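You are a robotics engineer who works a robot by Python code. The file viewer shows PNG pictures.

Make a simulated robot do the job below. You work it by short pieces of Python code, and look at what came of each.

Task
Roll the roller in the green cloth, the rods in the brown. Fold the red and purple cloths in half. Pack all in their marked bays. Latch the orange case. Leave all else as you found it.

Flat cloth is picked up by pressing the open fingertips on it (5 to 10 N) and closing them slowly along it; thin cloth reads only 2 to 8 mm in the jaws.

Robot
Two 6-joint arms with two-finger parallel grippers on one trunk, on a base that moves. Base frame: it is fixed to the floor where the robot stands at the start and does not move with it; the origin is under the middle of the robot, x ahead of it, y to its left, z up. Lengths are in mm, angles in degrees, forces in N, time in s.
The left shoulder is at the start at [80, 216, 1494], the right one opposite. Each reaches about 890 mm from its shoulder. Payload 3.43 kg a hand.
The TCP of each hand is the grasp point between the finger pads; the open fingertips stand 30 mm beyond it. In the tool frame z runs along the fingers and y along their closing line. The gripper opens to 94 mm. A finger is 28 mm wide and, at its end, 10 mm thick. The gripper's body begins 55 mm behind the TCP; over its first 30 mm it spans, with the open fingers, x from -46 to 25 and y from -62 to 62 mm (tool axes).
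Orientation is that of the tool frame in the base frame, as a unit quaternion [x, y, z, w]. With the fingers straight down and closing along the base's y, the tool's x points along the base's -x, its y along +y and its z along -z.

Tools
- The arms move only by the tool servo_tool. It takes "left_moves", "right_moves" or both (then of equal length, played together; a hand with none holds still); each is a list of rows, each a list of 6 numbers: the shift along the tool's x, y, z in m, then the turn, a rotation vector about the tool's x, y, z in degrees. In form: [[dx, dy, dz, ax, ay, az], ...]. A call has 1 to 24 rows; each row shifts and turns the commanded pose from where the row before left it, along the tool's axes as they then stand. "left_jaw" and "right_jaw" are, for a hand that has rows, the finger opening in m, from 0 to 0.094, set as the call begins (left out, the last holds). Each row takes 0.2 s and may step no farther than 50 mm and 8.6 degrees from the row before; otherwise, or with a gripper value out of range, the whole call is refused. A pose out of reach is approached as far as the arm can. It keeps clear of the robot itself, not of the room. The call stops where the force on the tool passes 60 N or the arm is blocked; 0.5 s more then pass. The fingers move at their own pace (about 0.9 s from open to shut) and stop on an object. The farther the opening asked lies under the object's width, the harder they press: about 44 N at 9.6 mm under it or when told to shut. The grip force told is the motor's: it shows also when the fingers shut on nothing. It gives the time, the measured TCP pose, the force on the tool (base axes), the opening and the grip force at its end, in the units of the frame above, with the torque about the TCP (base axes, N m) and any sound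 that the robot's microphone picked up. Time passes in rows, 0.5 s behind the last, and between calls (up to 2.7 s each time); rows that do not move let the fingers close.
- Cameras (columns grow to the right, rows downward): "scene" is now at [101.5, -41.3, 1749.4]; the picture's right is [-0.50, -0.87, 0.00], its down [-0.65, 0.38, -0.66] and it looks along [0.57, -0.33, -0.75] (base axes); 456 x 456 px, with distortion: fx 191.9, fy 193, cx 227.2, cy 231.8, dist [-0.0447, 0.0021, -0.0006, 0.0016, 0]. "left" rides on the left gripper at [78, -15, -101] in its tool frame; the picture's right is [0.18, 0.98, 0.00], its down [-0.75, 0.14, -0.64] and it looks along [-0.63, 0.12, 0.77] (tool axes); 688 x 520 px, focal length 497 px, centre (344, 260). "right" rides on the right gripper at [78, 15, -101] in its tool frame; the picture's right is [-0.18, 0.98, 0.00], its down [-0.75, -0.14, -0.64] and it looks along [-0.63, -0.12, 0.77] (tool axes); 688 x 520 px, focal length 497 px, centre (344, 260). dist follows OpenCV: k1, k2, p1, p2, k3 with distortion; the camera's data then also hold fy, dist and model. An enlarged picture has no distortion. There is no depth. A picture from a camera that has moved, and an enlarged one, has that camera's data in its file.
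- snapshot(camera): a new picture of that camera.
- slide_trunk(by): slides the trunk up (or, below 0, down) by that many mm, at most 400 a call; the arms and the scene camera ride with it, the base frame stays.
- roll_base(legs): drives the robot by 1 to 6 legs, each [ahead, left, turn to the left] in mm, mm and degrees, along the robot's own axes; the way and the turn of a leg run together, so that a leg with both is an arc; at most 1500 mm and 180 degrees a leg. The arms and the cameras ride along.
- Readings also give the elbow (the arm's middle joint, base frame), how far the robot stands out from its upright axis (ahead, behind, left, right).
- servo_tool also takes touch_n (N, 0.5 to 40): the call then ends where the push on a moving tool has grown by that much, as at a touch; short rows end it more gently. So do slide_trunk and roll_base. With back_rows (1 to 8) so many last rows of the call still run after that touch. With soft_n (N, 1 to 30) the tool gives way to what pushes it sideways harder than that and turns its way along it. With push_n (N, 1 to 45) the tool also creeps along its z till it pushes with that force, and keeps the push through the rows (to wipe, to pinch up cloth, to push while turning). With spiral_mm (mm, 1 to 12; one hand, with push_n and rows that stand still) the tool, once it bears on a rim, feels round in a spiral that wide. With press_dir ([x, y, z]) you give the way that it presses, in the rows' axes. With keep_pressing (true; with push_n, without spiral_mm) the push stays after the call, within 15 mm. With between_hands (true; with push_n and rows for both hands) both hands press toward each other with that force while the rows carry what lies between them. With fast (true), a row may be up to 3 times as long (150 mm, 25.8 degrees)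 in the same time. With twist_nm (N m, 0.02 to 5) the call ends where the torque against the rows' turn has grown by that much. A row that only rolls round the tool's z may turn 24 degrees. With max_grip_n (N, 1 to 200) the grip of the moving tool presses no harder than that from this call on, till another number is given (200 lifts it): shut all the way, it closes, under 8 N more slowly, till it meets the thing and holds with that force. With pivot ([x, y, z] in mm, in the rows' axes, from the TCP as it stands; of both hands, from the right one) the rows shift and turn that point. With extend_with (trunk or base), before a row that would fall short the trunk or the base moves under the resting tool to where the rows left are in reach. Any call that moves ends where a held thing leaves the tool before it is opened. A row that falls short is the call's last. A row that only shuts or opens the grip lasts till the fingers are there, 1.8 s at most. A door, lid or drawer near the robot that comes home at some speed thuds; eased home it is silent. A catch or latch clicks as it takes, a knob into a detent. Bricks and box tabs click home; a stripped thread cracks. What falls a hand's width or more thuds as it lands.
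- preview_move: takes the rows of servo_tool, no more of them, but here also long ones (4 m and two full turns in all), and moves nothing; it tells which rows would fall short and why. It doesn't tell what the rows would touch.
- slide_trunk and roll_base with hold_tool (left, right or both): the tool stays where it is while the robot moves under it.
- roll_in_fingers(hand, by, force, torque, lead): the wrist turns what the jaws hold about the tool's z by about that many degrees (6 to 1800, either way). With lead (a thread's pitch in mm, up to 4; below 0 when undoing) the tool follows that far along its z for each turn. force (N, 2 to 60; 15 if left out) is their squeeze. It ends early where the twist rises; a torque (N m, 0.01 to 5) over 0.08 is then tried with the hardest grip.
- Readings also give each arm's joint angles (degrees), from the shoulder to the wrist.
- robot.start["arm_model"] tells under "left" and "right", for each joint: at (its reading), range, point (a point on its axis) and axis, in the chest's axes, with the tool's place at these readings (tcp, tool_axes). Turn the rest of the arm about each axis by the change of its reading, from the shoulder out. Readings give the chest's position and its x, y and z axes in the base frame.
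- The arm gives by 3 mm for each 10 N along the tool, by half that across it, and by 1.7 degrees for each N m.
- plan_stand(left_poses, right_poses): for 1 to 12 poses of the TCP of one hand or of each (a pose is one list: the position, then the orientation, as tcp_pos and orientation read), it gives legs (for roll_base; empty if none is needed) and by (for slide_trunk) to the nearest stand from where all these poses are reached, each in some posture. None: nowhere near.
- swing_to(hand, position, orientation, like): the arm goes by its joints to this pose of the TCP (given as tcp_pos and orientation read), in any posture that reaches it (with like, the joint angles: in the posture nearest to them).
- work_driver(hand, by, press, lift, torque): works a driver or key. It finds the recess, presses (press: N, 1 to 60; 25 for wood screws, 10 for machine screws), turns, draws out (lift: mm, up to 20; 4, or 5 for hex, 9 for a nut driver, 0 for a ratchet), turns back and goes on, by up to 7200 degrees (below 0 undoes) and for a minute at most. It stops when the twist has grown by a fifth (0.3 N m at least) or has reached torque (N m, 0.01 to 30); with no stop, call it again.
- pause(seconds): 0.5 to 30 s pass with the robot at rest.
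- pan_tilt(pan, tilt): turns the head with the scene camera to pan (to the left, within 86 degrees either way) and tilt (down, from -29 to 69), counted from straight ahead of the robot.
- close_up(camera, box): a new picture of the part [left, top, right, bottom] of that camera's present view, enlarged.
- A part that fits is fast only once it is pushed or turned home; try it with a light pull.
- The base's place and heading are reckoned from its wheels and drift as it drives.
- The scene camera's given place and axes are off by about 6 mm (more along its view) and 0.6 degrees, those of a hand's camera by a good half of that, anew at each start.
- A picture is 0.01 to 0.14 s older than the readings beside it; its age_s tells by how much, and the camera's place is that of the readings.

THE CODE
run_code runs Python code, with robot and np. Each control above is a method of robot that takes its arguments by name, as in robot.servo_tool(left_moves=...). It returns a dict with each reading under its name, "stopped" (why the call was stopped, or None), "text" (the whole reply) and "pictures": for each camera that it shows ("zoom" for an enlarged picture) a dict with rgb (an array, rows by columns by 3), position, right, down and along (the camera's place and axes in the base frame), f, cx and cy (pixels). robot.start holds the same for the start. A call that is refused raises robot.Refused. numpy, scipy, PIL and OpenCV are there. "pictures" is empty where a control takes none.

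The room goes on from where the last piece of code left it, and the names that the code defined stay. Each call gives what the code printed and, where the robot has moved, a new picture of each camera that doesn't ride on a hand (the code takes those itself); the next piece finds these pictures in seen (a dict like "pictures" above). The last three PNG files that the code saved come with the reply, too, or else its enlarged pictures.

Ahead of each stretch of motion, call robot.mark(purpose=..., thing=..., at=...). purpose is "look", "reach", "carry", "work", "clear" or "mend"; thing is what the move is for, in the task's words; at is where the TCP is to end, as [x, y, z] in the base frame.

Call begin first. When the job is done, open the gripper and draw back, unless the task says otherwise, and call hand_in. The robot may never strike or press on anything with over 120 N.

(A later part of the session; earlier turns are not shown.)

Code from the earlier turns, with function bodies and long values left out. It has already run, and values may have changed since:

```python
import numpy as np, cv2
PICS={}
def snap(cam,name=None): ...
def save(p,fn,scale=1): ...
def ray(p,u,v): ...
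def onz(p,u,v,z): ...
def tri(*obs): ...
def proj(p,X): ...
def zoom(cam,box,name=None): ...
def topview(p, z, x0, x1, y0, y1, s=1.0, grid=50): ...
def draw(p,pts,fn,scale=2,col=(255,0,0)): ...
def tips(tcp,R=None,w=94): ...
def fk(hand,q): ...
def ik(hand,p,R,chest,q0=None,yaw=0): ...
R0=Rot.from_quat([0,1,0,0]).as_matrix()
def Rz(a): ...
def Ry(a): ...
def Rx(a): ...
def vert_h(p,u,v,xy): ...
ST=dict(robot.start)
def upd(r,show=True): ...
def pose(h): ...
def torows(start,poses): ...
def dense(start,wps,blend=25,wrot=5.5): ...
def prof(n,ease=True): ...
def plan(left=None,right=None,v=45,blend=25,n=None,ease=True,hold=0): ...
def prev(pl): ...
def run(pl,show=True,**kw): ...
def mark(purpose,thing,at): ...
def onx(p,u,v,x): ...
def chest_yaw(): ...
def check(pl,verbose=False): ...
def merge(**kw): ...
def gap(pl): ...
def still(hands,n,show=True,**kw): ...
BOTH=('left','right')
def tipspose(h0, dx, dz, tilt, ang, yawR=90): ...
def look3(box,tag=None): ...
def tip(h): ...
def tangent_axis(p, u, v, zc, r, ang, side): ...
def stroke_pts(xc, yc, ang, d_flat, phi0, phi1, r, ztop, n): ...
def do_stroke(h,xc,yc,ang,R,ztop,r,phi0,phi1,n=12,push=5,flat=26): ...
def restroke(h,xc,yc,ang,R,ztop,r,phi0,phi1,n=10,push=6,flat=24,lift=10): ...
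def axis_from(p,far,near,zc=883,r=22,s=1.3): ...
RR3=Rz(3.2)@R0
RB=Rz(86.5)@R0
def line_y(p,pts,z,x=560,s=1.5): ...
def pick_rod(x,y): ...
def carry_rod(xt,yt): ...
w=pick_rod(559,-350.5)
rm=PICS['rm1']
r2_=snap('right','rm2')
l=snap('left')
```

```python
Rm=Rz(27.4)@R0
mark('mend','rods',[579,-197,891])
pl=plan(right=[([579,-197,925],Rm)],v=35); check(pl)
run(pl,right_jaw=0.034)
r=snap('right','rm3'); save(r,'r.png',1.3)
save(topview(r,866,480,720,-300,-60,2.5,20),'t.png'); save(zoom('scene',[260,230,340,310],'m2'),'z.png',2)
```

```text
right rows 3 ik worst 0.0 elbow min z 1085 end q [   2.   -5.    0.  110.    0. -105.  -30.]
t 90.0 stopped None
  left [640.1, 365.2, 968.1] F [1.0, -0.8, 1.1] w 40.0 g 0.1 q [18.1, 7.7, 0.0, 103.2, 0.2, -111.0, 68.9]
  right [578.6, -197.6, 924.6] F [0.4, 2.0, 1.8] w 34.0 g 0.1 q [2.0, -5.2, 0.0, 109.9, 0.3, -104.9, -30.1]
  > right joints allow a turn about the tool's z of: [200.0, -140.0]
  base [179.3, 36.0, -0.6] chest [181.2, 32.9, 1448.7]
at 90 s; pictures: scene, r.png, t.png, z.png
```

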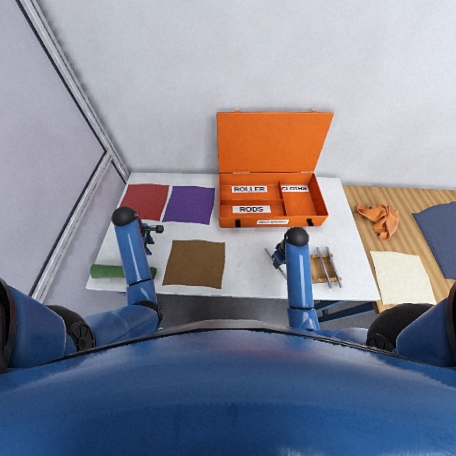

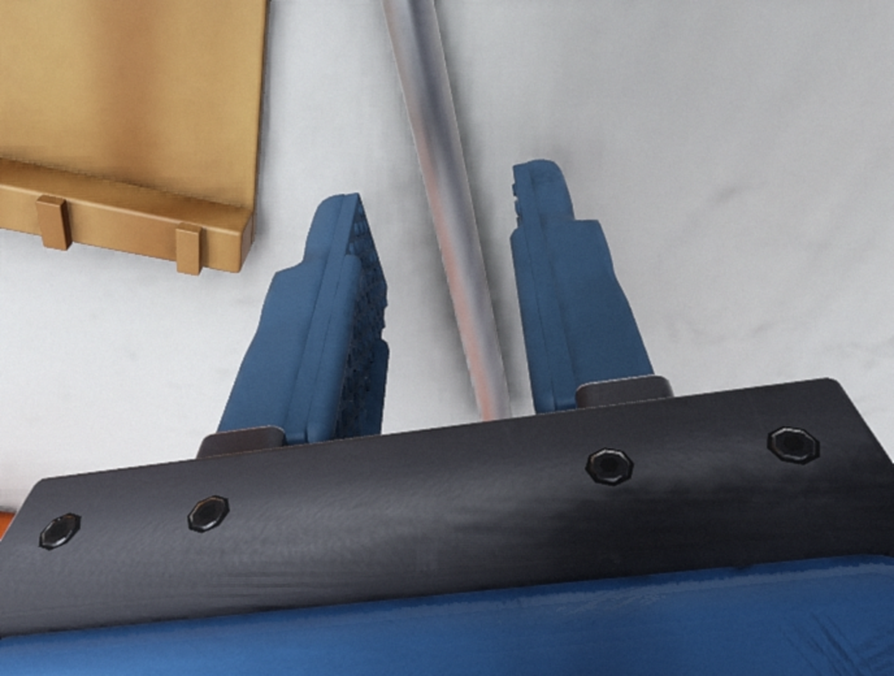

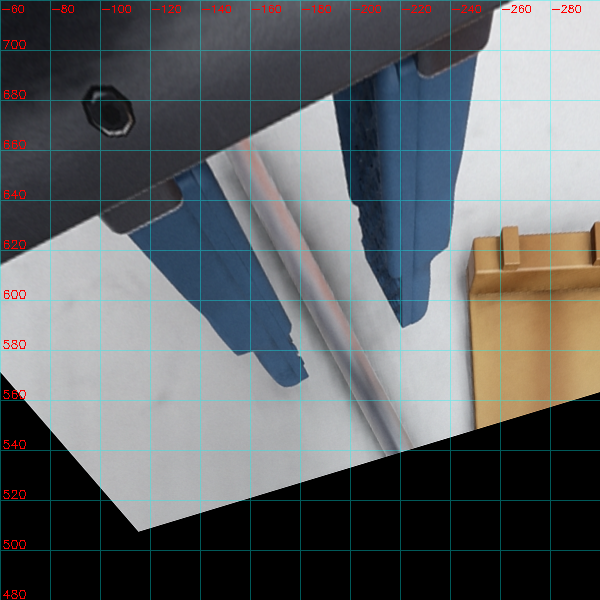

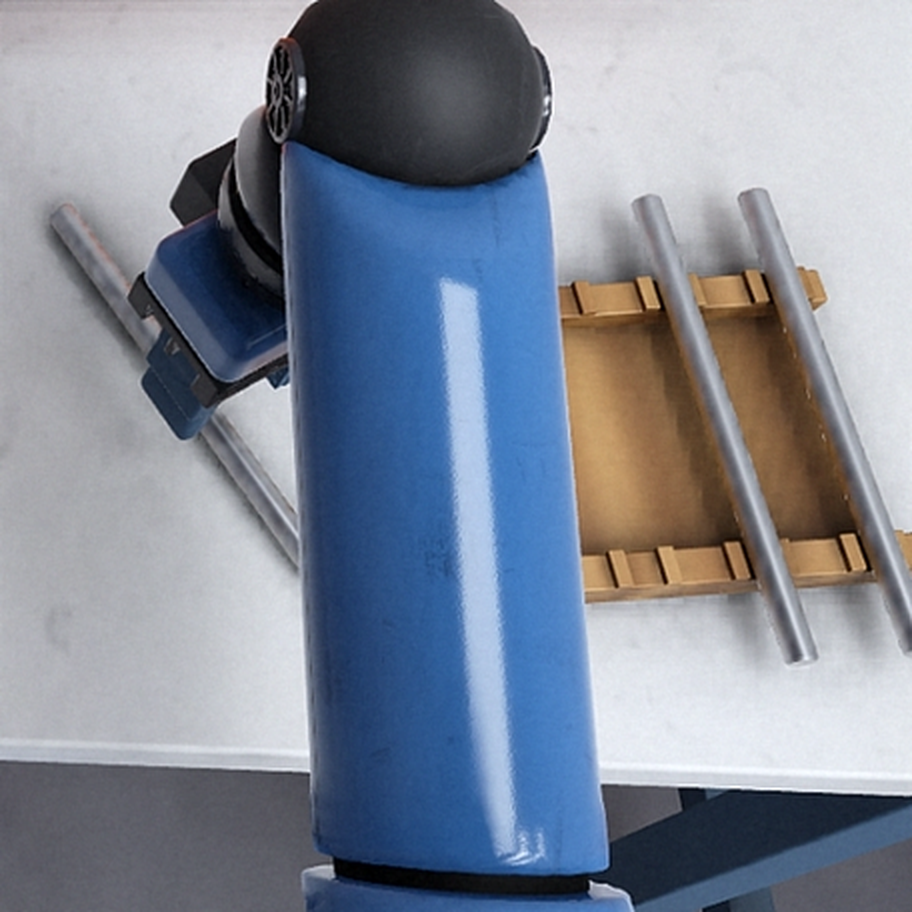

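```python
run(plan(right=[([579.5,-198.5,896],Rm)],v=15),show=False)
r=run(plan(right=[([579.5,-198.5,888],Rm)],v=2,ease=False),touch_n=5)
```

```text
t 92.7 stopped stopped in row 5 (right hand): the force on the tool changed by as much as was asked; the commanded pose now lies on the row's line, as far along as the tool got
  left [640.0, 365.2, 968.1] F [1.0, -0.8, 1.1] w 40.0 g 0.2 q [18.1, 7.7, 0.0, 103.2, 0.2, -111.0, 68.9]
  right [579.8, -198.5, 890.2] F [0.5, 0.9, 1.9] w 34.0 g 0.1 q [2.0, -5.6, 0.0, 104.2, -0.1, -98.4, -29.8]
  > right joints allow a turn about the tool's z of: [200.0, -140.0]
  > stopped in row 5 (right hand): the force on the tool changed by as much as was asked; the commanded pose now lies on the row's line, as far along as the tool got
  base [179.3, 36.0, -0.6] chest [181.1, 32.9, 1448.7]
at 93 s; pictures: scene
```

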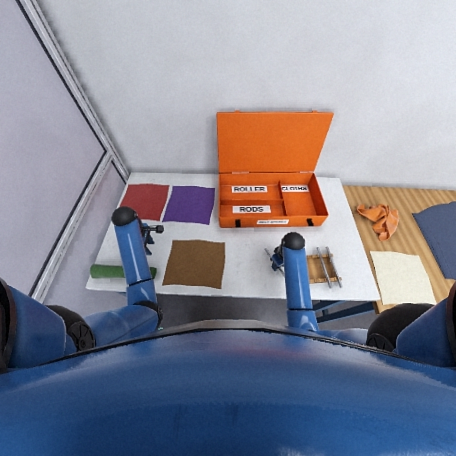

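```python
r=still(['right'],1,right_jaw=0.0,max_grip_n=30)
save(zoom('right',[250,80,450,260]),'r0.png')
mark('carry','rods',[639,168,893])
p=pose('right')[0]
pl=plan(right=[([p[0],p[1],915],Rm),([639,168,915],RB),([639,168,900],RB)],v=40,blend=16); check(pl)
r=run(pl)
save(snap('right','r17'),'r.png',1.3)
```

```text
t 94.5 stopped None
  left [640.1, 365.1, 968.1] F [0.9, -0.7, 1.1] w 40.0 g 0.0 q [18.1, 7.7, 0.0, 103.2, 0.2, -111.0, 68.9]
  right [579.6, -198.9, 890.2] F [-0.8, 0.7, 1.6] w 11.3 g 28.9 q [2.0, -5.6, 0.0, 104.2, -0.1, -98.5, -29.8]
  > right joints allow a turn about the tool's z of: [200.0, -140.0]
  base [179.3, 36.0, -0.6] chest [181.2, 32.9, 1448.7]
right rows 12 ik worst 0.0 elbow min z 1085 end q [-43.  28.   0.  62.   0. -89. -44.]
t 97.3 stopped None
  left [640.3, 365.0, 968.1] F [1.3, -0.4, 1.3] w 40.0 g 0.1 q [18.1, 7.7, 0.0, 103.2, 0.2, -111.0, 68.9]
  right [637.6, 168.6, 900.0] F [-0.3, 1.7, -0.2] w 11.3 g 28.2 q [-43.6, 27.6, 0.0, 62.0, 0.0, -89.7, -43.8]
  > right joints allow a turn about the tool's z of: [210.0, -120.0]
  base [179.3, 36.0, -0.6] chest [181.4, 32.7, 1448.7]
at 97 s; pictures: scene, r0.png, r.png
```

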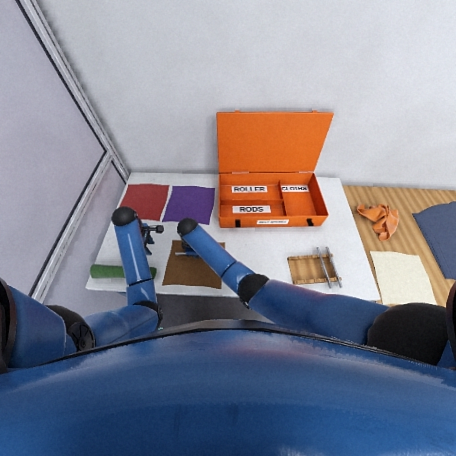

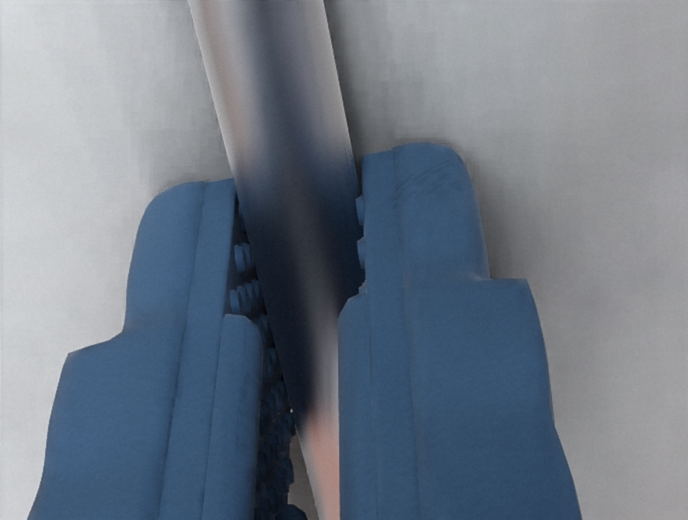

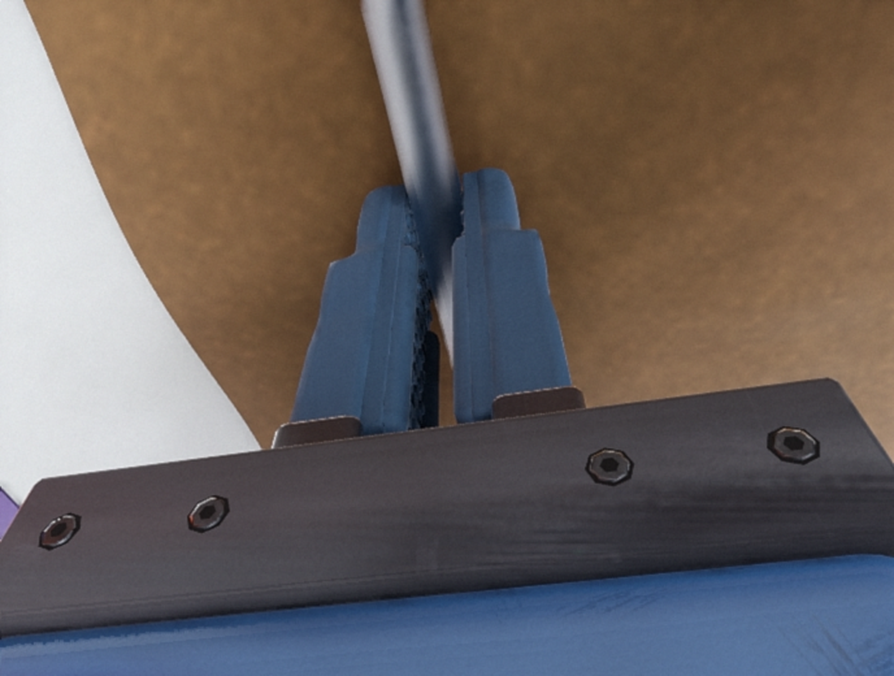

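```python
r17=PICS['r17']
for u,v in ((40,25),(110,210),(250,430)): print('hem',onz(r17,u/1.3,v/1.3,861.5))
def drop_rod(xt,yt,z=892.5):
    run(plan(right=[([xt,yt,z],RB)],n=2),show=False)
    r=still(['right'],1,show=False,right_jaw=0.019); print(r['right_tcp_pos'],r['right_force'],r['right_grip_width'],r['stopped'])
def to_rod(x,y):
    p=pose('right')[0]; mark('reach','rods',[x,y,907])
    run(plan(right=[([p[0],p[1],915],RB)],n=2),show=False)
    pl=plan(right=[([x+20,y+130,945],Rz(24)@R0),([x,y,942],RR3)],v=48,blend=20); check(pl)
    run(pl,right_jaw=0.034)
drop_rod(639,168)
to_rod(561.5,-395.5)
save(snap('right','r18'),'r.png',1.3)
save(topview(zoom('scene',[155,225,235,305],'br4'),866,460,760,0,340,2.5,20),'b.png')
```

```text
hem [706.4 104.8 861.5]
hem [716.2 145.1 861.5]
hem [717.2 225.9 861.5]
[639.3, 168.0, 892.8] [-0.2, 1.2, 2.1] 19.3 None
right rows 14 ik worst 0.0 elbow min z 1085 end q [  34.    3.    0.  104.    0. -107.  -38.]
t 103.0 stopped None
  left [640.3, 365.1, 968.0] F [0.8, -0.3, 1.3] w 40.0 g 0.1 q [18.1, 7.7, 0.0, 103.2, 0.2, -111.0, 68.9]
  right [559.3, -395.4, 943.7] F [0.2, 1.8, 0.3] w 34.3 g 0.1 q [34.6, 2.7, 0.0, 104.9, 0.0, -107.6, -38.1]
  > right joints allow a turn about the tool's z of: [210.0, -130.0]
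  base [179.3, 36.0, -0.6] chest [181.5, 32.8, 1448.7]
at 103 s; pictures: scene, r.png, b.png
```

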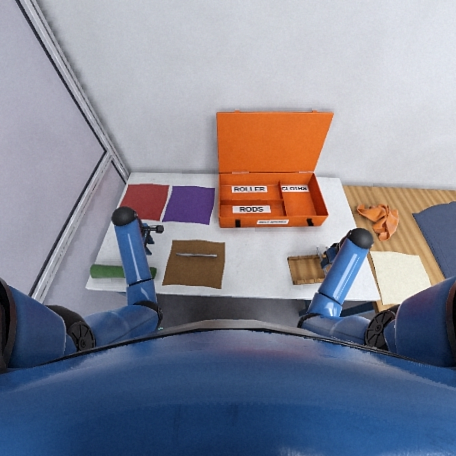

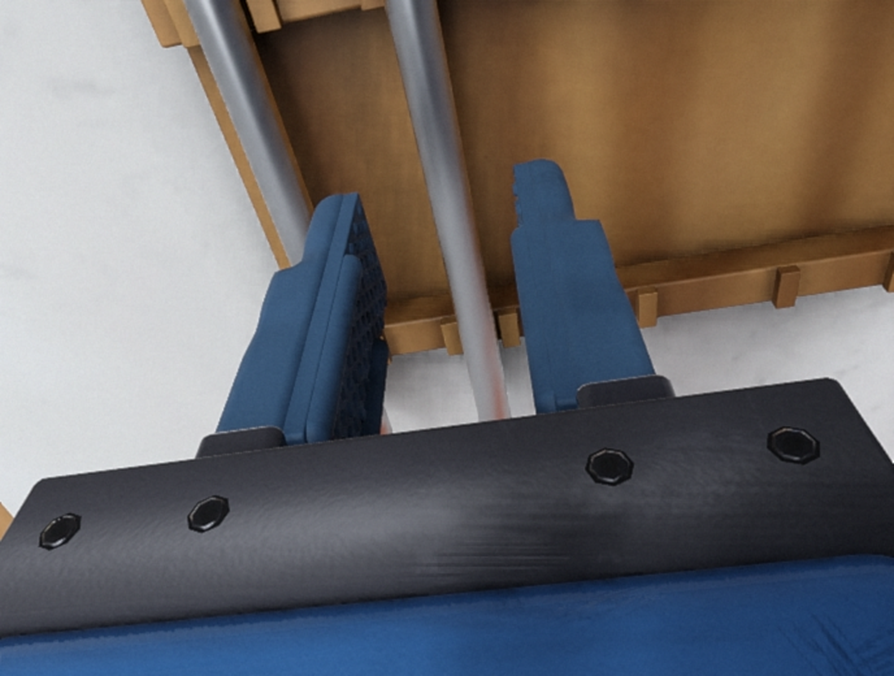

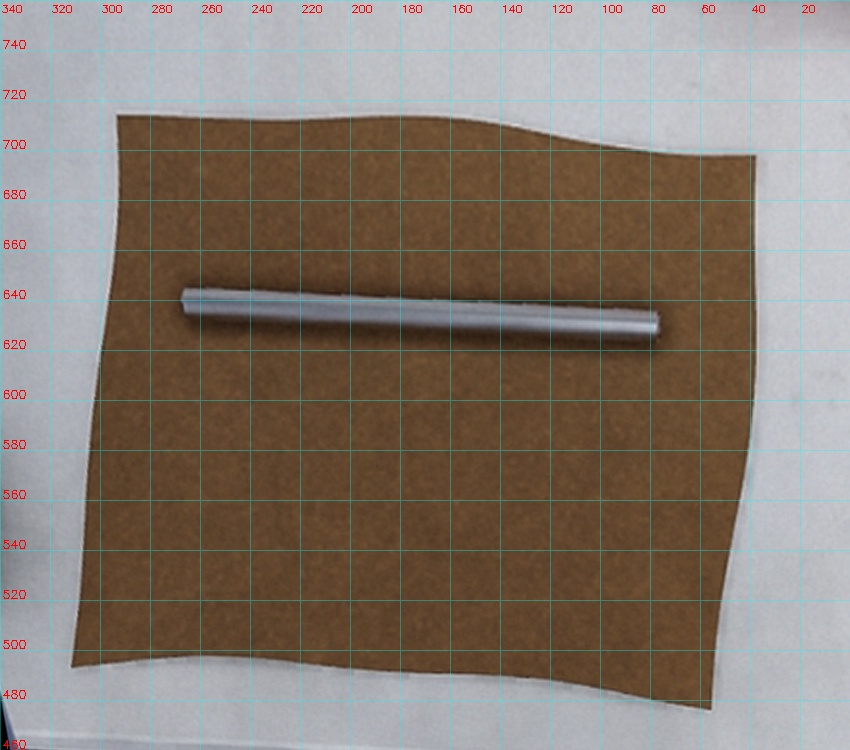

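```python
print(line_y(PICS['r18'],[(411,5),(493,410)],882,561.5,1.3))
def pick_rod(x,y):
    run(plan(right=[([x,y,905.5],RR3)],v=18),show=False)
    r=still(['right'],1,show=False,right_jaw=0.0,max_grip_n=30); print('grip',r['right_grip_width'],r['right_grip_force'],r['right_force'],r['right_tcp_pos'])
    return r['right_grip_width']
def carry_rod(xt,yt):
    p=pose('right')[0]
    pl=plan(right=[([p[0],p[1],936],RR3),([xt,yt,928],RB),([xt,yt,900],RB)],v=44,blend=18); check(pl)
    mark('carry','rods',[xt,yt,893])
    return run(pl)
w=pick_rod(561.5,-395.5)
save(zoom('right',[250,80,450,260]),'r0.png')
if 9<w<14:
    r=carry_rod(613,170)
    save(snap('right','r19'),'r.png',1.3)
```

```text
(np.float64(-397.09803053652655), np.float64(2.8820334469797944))
grip 11.4 28.3 [0.4, 1.5, 3.7] [562.1, -395.1, 906.0]
right rows 16 ik worst 0.0 elbow min z 1085 end q [-46.  24.   0.  67.   0. -92. -42.]
t 109.1 stopped None
  left [640.2, 364.9, 968.1] F [0.6, -0.2, 0.8] w 40.0 g 0.0 q [18.1, 7.7, 0.0, 103.2, 0.2, -111.0, 68.9]
  right [609.9, 169.4, 901.2] F [-0.8, 1.9, 0.6] w 11.3 g 28.3 q [-45.9, 23.4, 0.0, 68.8, -0.1, -91.9, -41.5]
  > right joints allow a turn about the tool's z of: [210.0, -130.0]
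  base [179.3, 36.0, -0.6] chest [181.4, 32.4, 1448.7]
at 109 s; pictures: scene, r0.png, r.png
```

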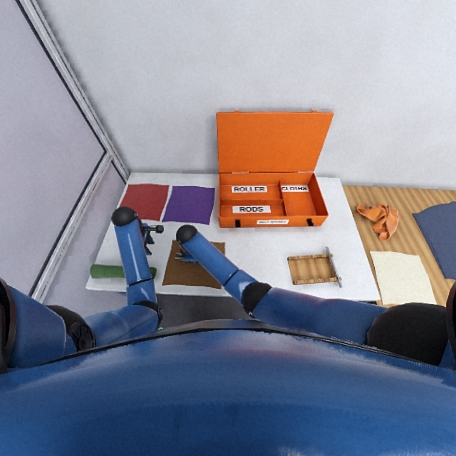

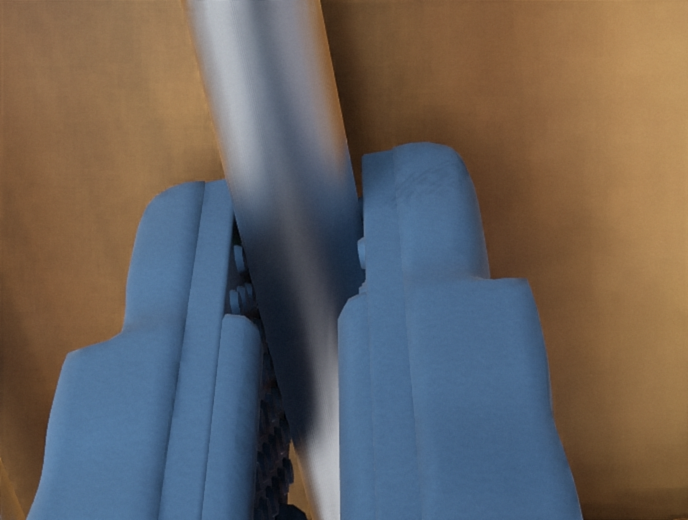

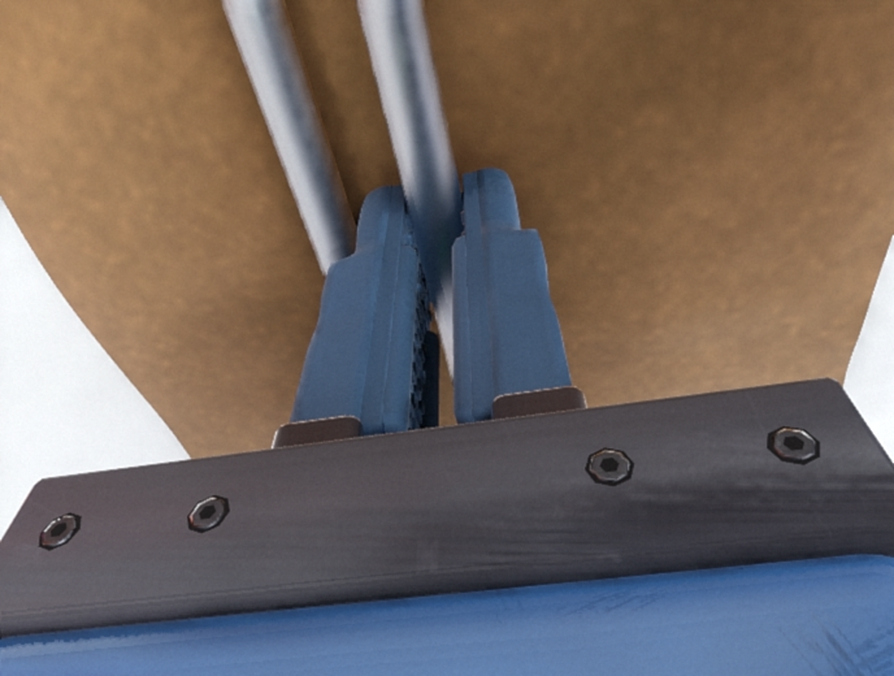

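```python
drop_rod(612,170)
to_rod(564,-440.5)
r=snap('right','r20'); save(r,'r.png',1.3)
save(topview(zoom('scene',[155,225,235,305],'br5'),866,460,760,0,340,2.5,20),'b.png')
```

```text
[612.7, 170.8, 892.7] [-0.9, 1.6, 0.4] 19.3 None
right rows 15 ik worst 0.0 elbow min z 1085 end q [  39.    7.    0.   99.    0. -106.  -43.]
t 115.3 stopped None
  left [640.1, 365.3, 968.0] F [0.2, -1.0, 0.7] w 40.0 g 0.1 q [18.1, 7.7, 0.0, 103.2, 0.2, -111.0, 68.9]
  right [564.4, -440.3, 944.0] F [0.9, 3.3, -1.2] w 34.3 g 0.1 q [39.5, 7.3, 0.0, 99.3, 0.1, -106.1, -43.2]
  > right joints allow a turn about the tool's z of: [210.0, -120.0]
  base [179.3, 36.0, -0.6] chest [181.2, 33.1, 1448.7]
at 115 s; pictures: scene, r.png, b.png
```

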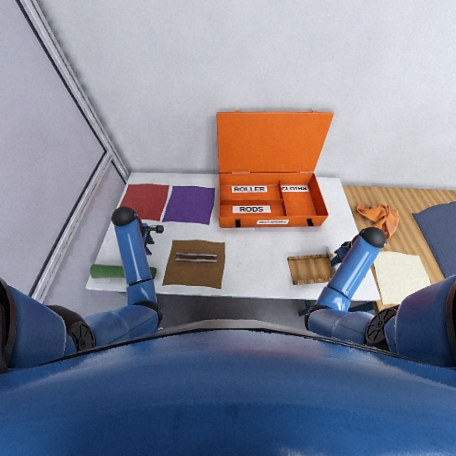

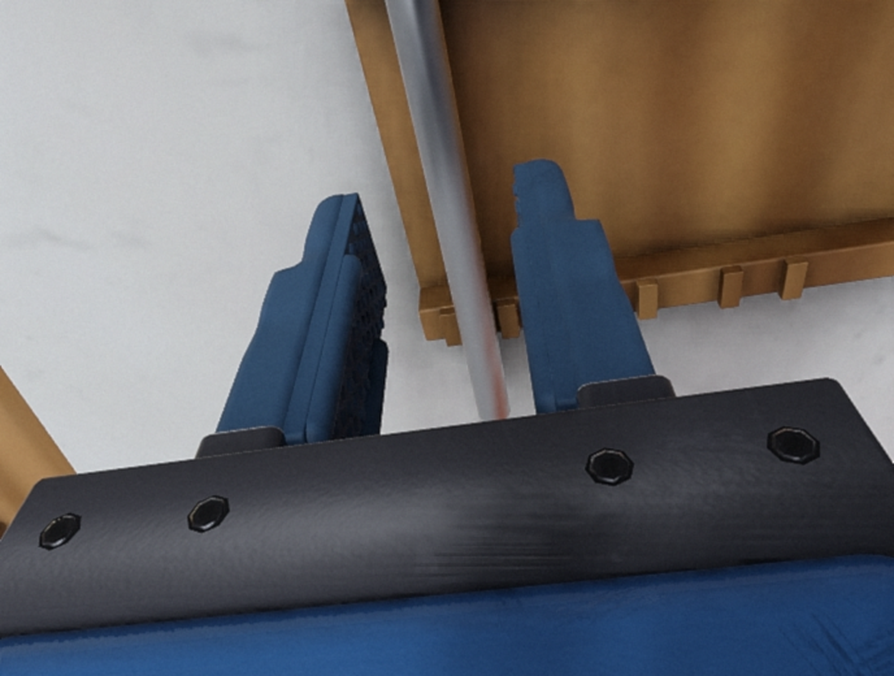

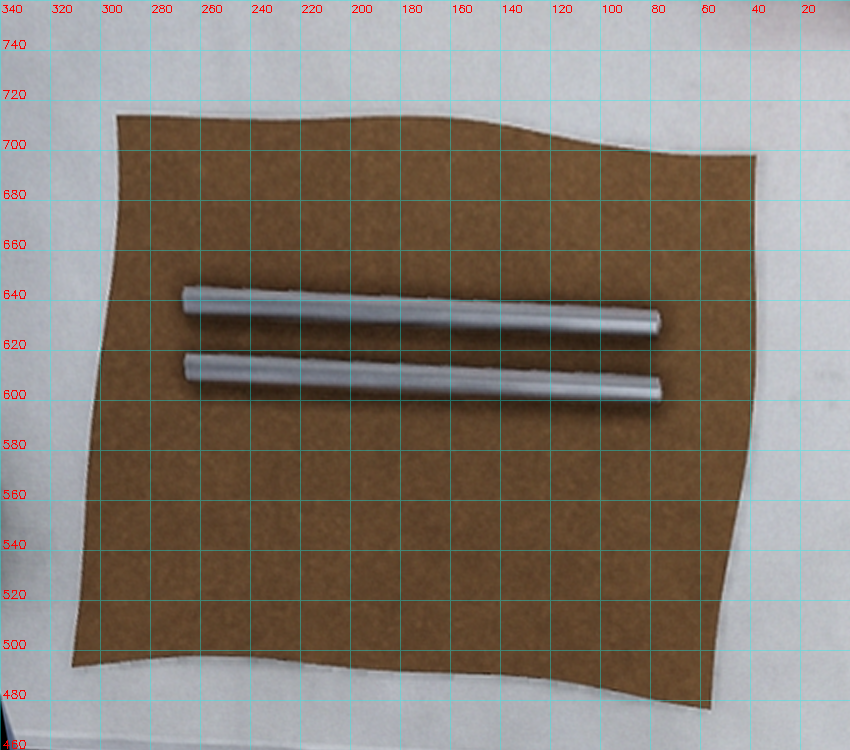

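```python
w=pick_rod(564,-440.5)
if 9<w<14:
    r=carry_rod(588,172)
    if not r['stopped']:
        drop_rod(587,172)
        save(snap('right','r21'),'r.png',1.3)
```

```text
grip 11.4 28.5 [-0.8, 1.1, 2.5] [564.0, -440.7, 905.7]
right rows 17 ik worst 0.0 elbow min z 1085 end q [-48.  21.   0.  72.   0. -93. -39.]
t 121.6 stopped None
  left [640.4, 365.0, 968.0] F [0.3, -1.2, 0.9] w 40.0 g 0.1 q [18.1, 7.7, 0.0, 103.2, 0.2, -111.0, 68.9]
  right [587.7, 172.4, 898.0] F [-1.3, 0.2, -0.5] w 11.3 g 28.1 q [-47.9, 21.4, 0.0, 71.4, 0.2, -93.1, -39.4]
  > right joints allow a turn about the tool's z of: [210.0, -130.0]
  base [179.3, 36.0, -0.6] chest [181.6, 32.7, 1448.7]
[587.5, 172.2, 892.7] [-1.3, 0.4, 1.4] 19.3 None
at 123 s; pictures: scene, r.png
```

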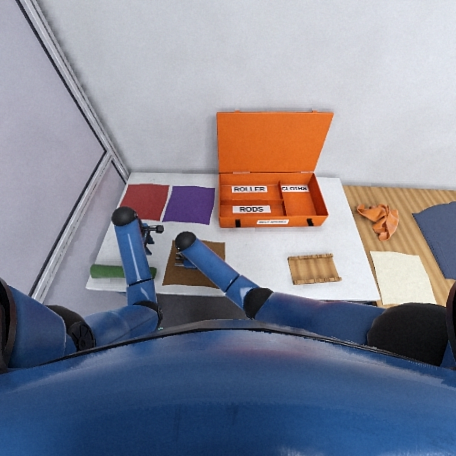

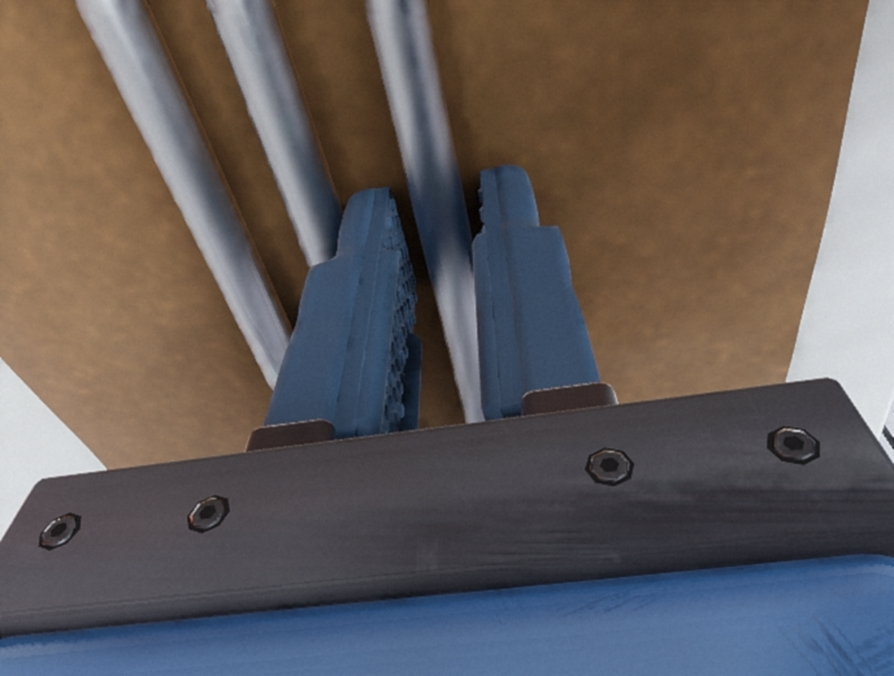

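```python
p=pose('right')[0]
mark('reach','brown cloth',[675,82,892])
run(plan(right=[([p[0],p[1],914],RB)],n=2),show=False)
pr=plan(right=[([668,86,916],RB),([675,82,906],RB)],n=5,blend=10)['right']
pL=plan(left=[([685,258,925],RB),([689,253,906],RB)],n=6,blend=10)['left']
pl=merge(right=(pr,0),left=(pL,1)); check(pl); print(gap(pl))
run(pl,right_jaw=0.038,left_jaw=0.038)
r=snap('right','r22'); l=snap('left','l22')
save(np.hstack([topview(r,861.5,560,760,20,320,2,20),topview(l,861.5,560,760,20,320,2,20)]),'t.png')
save(r,'r.png'); save(l,'l.png')
```

```text
right rows 7 ik worst 0.0 elbow min z 1123 end q [-33.  23.   0.  71.   0. -93. -54.]
left rows 7 ik worst 0.0 elbow min z 1095 end q [  1.  11.   0.  87.  -0. -99.  86.]
91
t 125.6 stopped None
  left [689.2, 253.2, 905.7] F [-0.7, 0.3, 1.5] w 37.0 g 0.1 q [1.5, 11.2, 0.0, 87.3, 0.2, -98.7, 85.5]
  right [674.7, 81.8, 905.2] F [-0.4, 2.7, 0.2] w 38.3 g 0.2 q [-33.1, 23.0, 0.0, 70.3, 0.2, -93.6, -53.6]
  > left joints allow a turn about the tool's z of: [250.0, -80.0]
  > right joints allow a turn about the tool's z of: [220.0, -110.0]
  base [179.3, 36.0, -0.6] chest [181.5, 33.0, 1448.7]
at 126 s; pictures: scene, t.png, r.png, l.png
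```

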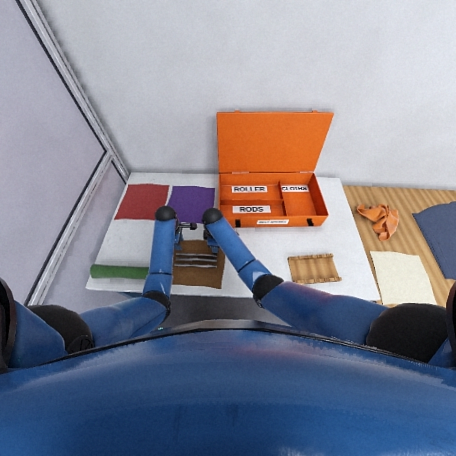

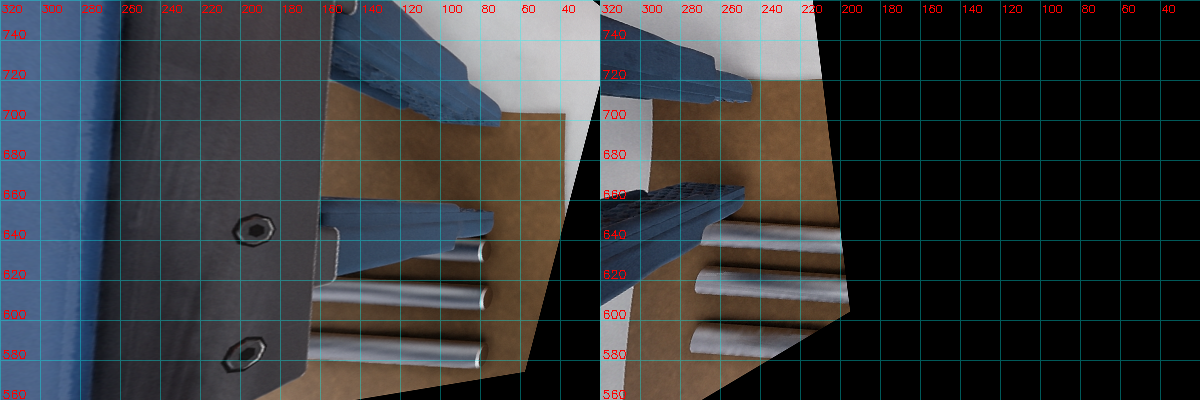

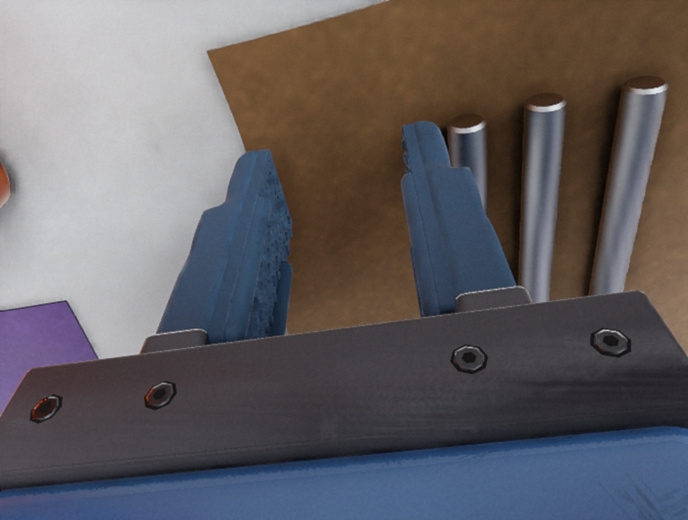

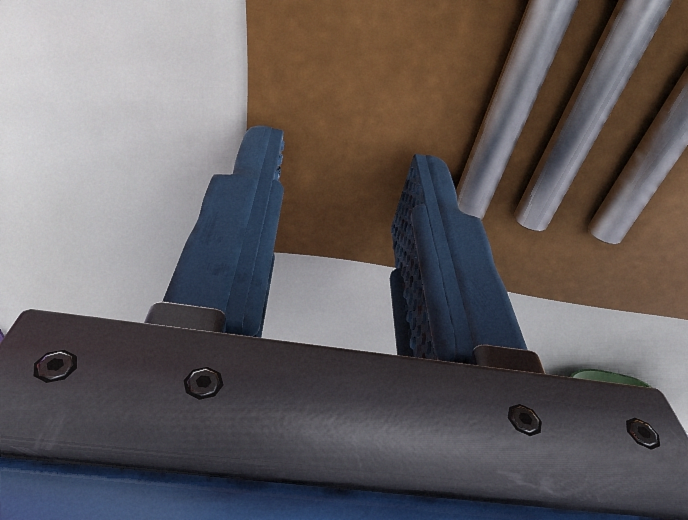

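```python
def pinch(targets,R,thick=0.0,jaw=None):
    kw={h+'_jaw':jaw for h in targets} if jaw else {}
    run(plan(**{h:[([t[0],t[1],889.8+thick],R)] for h,t in targets.items()},n=4),show=False,**kw)
    r=still(list(targets),3,push_n=7,show=False)
    print('pressed',[(h,r[h+'_tcp_pos'],r[h+'_force']) for h in targets])
    r=still(list(targets),6,push_n=7,max_grip_n=30,show=False,**{h+'_jaw':0.0 for h in targets})
    print('pinched',[(h,r[h+'_tcp_pos'],r[h+'_force'],r[h+'_grip_width'],r[h+'_grip_force']) for h in targets])
mark('work','brown cloth',[677,82,892])
pinch({'right':(677,82),'left':(691,253)},RB)
r=snap('right','r23'); l=snap('left','l23')
save(np.hstack([topview(r,867,560,760,20,320,2,20),topview(l,867,560,760,20,320,2,20)]),'t.png')
save(r,'r.png'); save(l,'l.png')
```

```text
pressed [('right', [676.6, 82.1, 891.6], [1.5, 0.9, 5.5]), ('left', [690.7, 253.0, 891.7], [-2.4, 1.5, 7.7])]
pinched [('right', [676.5, 82.3, 891.6], [1.2, 0.5, 7.7], 2.3, 26.5), ('left', [690.8, 252.4, 891.7], [-2.2, 1.6, 6.8], 2.3, 26.4)]
at 130 s; pictures: scene, t.png, r.png, l.png
```

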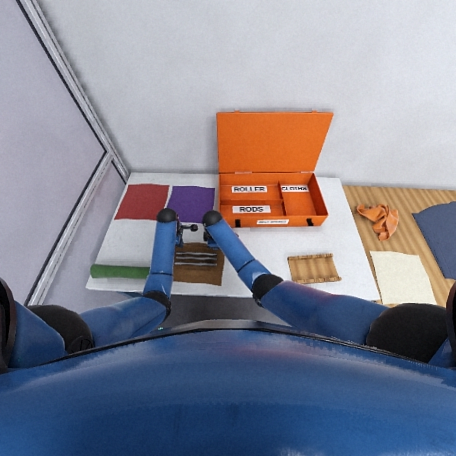

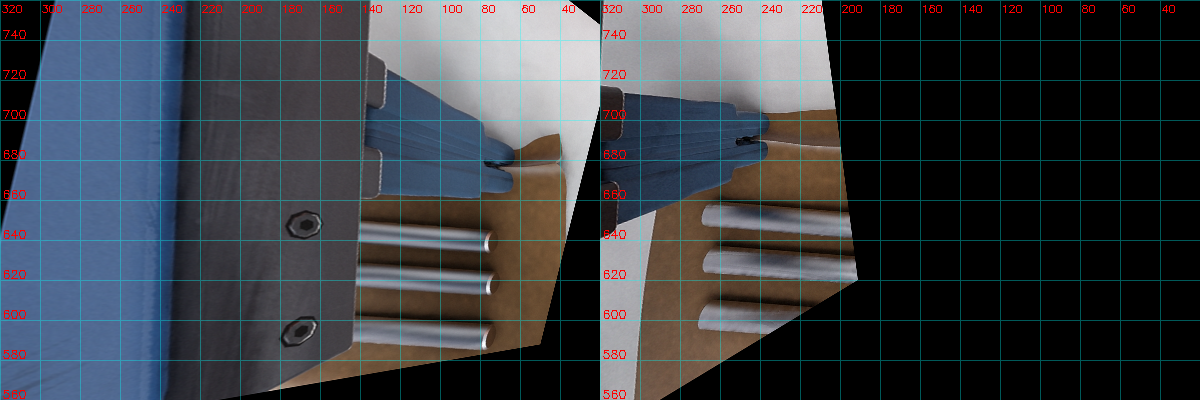

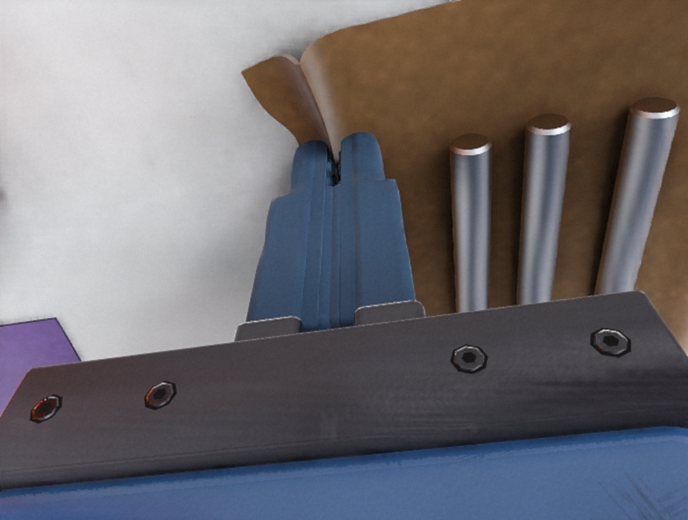

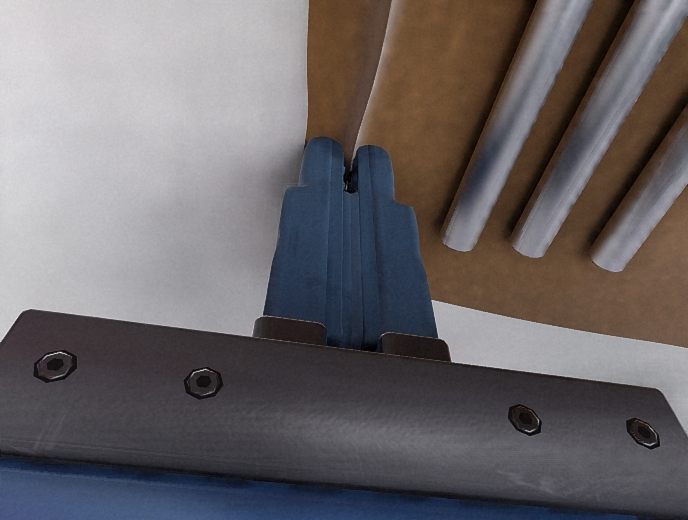

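```python
AB=-3.5
arc=[(-3,12,2),(-12,26,7),(-28,32,13),(-52,28,21),(-78,23,29),(-100,19,35)]
W={h:[tipspose(tip(h),a,b,t,AB) for a,b,t in arc] for h in BOTH}
pl=plan(left=W['left'],right=W['right'],n=18,blend=8)
check(pl); prev(pl)
mark('work','brown cloth',pl['right'][-1][0])
run(pl)
look3([150,225,240,315],'24')
```

```text
left rows 18 ik worst 0.0 elbow min z 1085 end q [  6. -25.   0. 116.   6. -56.  79.]
right rows 18 ik worst 0.0 elbow min z 1085 end q [-57.  -3.   0.  98. -31. -77. -28.]
every row is in reach
t 134.4 stopped None
  left [574.2, 259.9, 902.6] F [0.2, 0.6, -1.0] w 2.3 g 26.9 q [6.3, -25.5, 0.0, 116.0, 6.2, -56.4, 79.1]
  right [560.2, 88.5, 902.8] F [0.5, 1.1, 2.0] w 2.3 g 27.4 q [-57.0, -3.7, 0.0, 97.9, -30.3, -76.5, -27.6]
  > left joints allow a turn about the tool's z of: [250.0, -90.0]
  > right joints allow a turn about the tool's z of: [200.0, -140.0]
  base [179.3, 36.0, -0.6] chest [181.2, 33.0, 1448.8]
at 135 s; pictures: scene, r.png, l.png, z.png
```

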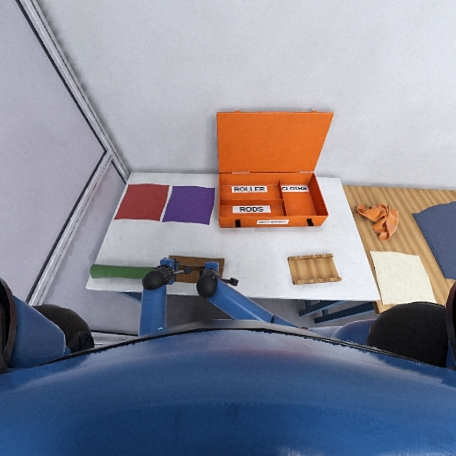

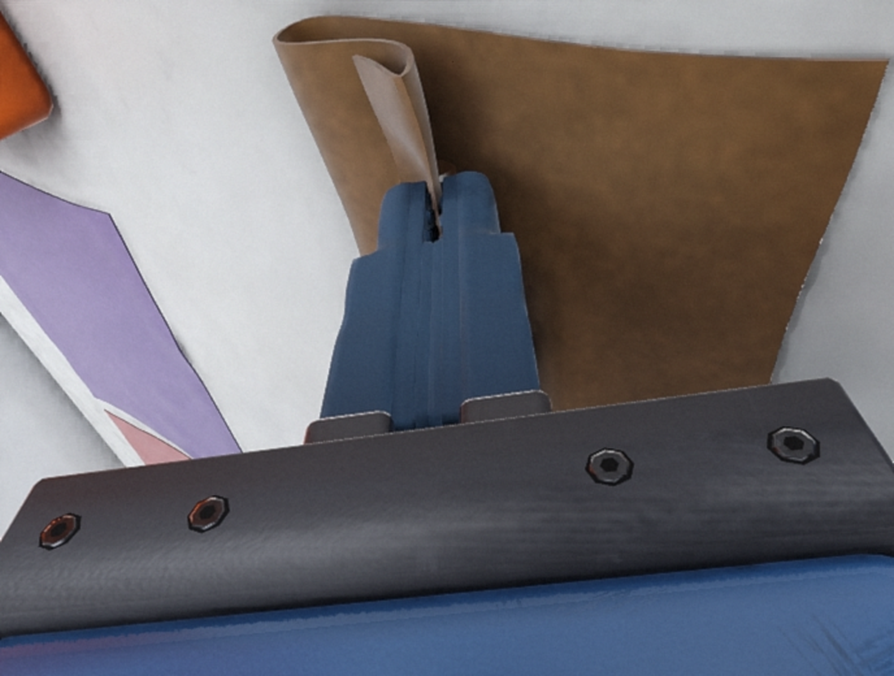

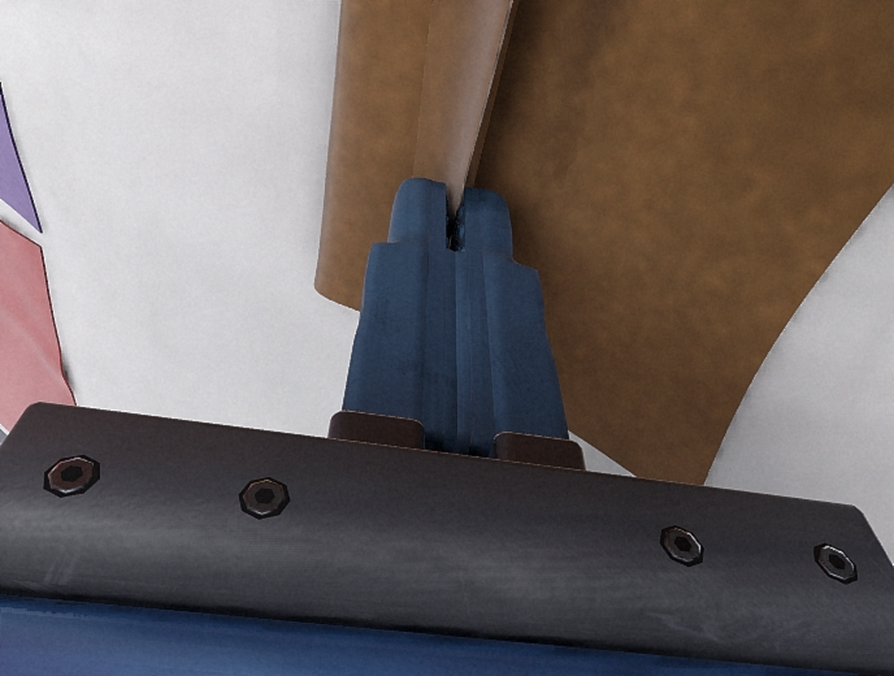

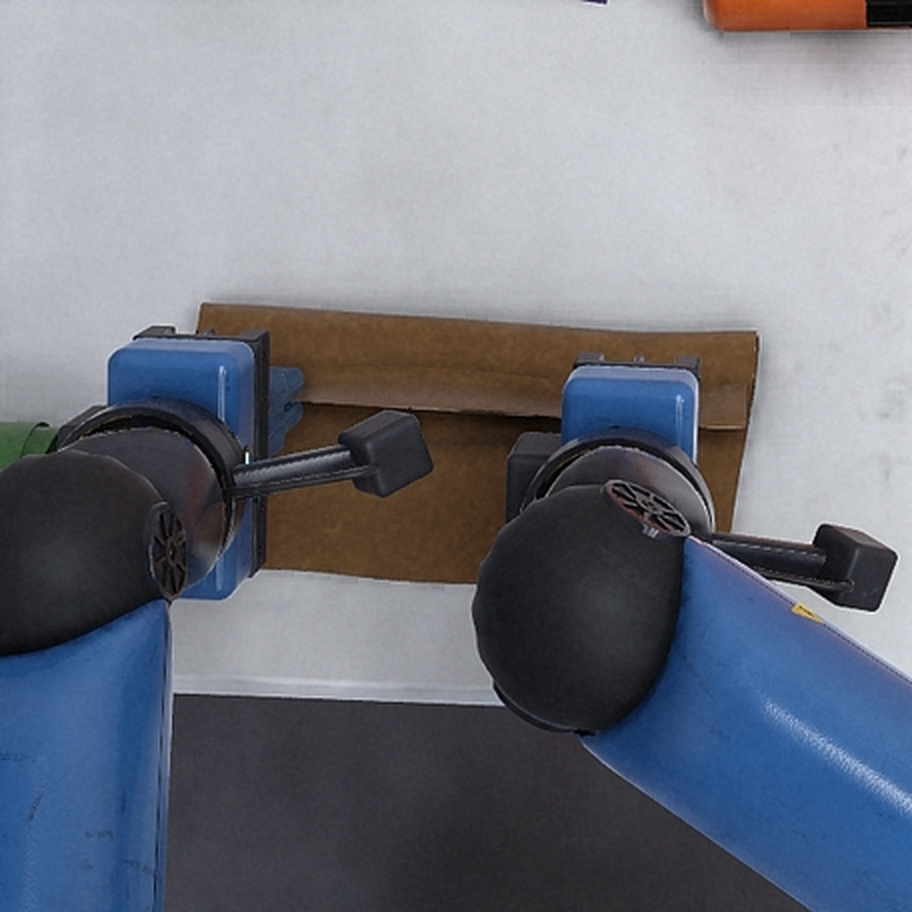

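```python
r24,l24=PICS['r24'],PICS['l24']
print('near rod end',onz(r24,443/1.3,168/1.3,867.5))
print('far', tangent_axis(r24,350/1.3,230/1.3,867.5,7,AB,1), tangent_axis(l24,335/1.3,80/1.3,867.5,7,AB,1))
print(tip('right'),tip('left'))
save(zoom('right',[200,0,420,170]),'r.png',1.3)
save(topview(PICS['z24'],866,460,700,0,340,2.5,20),'b.png')
```

```text
near rod end [582.7  74.5 867.5]
far [612.8  93.  867.5] [626.3 235.3 867.5]
[577.3  87.7 878.2] [591.2 258.9 877.9]
at 135 s; pictures: r.png, b.png
```

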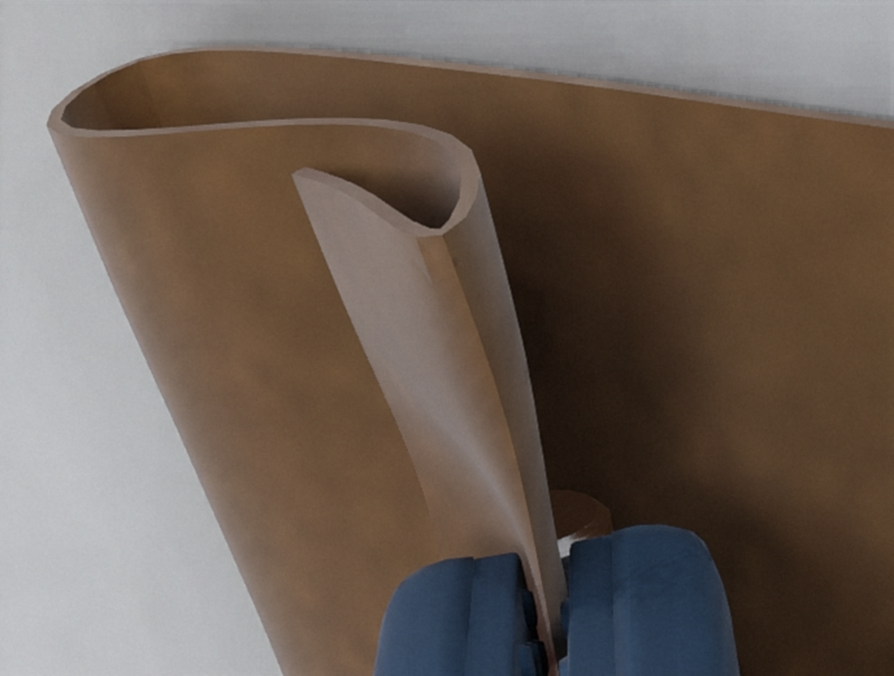

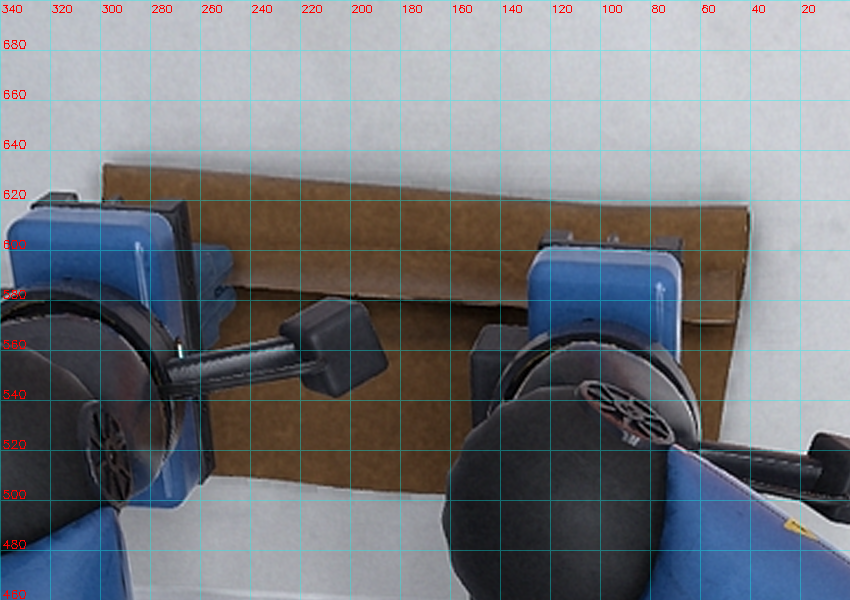

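```python
W={h:[tipspose(tip(h),-9,-2,40,AB)] for h in BOTH}
run(plan(left=W['left'],right=W['right'],n=3),show=False)
mark('clear','brown cloth',pose('right')[0]+[-25,0,35])
W={h:[tipspose(tip(h),-8,6,38,AB),tipspose(tip(h),-22,32,25,AB)] for h in BOTH}
pl=plan(left=W['left'],right=W['right'],n=6,blend=8)
pl=merge(left=(pl['left'],2),right=(pl['right'],2))
run(pl,left_jaw=0.018,right_jaw=0.018)
look3([150,225,240,315],'25')
```

```text
t 137.9 stopped None
  left [557.5, 261.0, 904.1] F [-0.1, 0.7, -0.7] w 18.2 g 0.2 q [8.1, -29.6, 0.0, 117.2, 9.1, -50.1, 75.7]
  right [552.5, 89.2, 899.5] F [0.1, 0.7, 2.3] w 18.2 g 0.1 q [-59.9, -4.8, 0.0, 97.0, -34.9, -75.0, -23.3]
  > right hand out of reach, approached as far as the arm can: row 3 (row 3: the arm would meet the robot's body; short by 8.0 mm and 1.0 degrees)
  > left joints allow a turn about the tool's z of: [240.0, -90.0]
  > right joints allow a turn about the tool's z of: [190.0, -140.0]
  base [179.3, 36.0, -0.6] chest [181.0, 32.9, 1448.8]
at 138 s; pictures: scene, r.png, l.png, z.png
```

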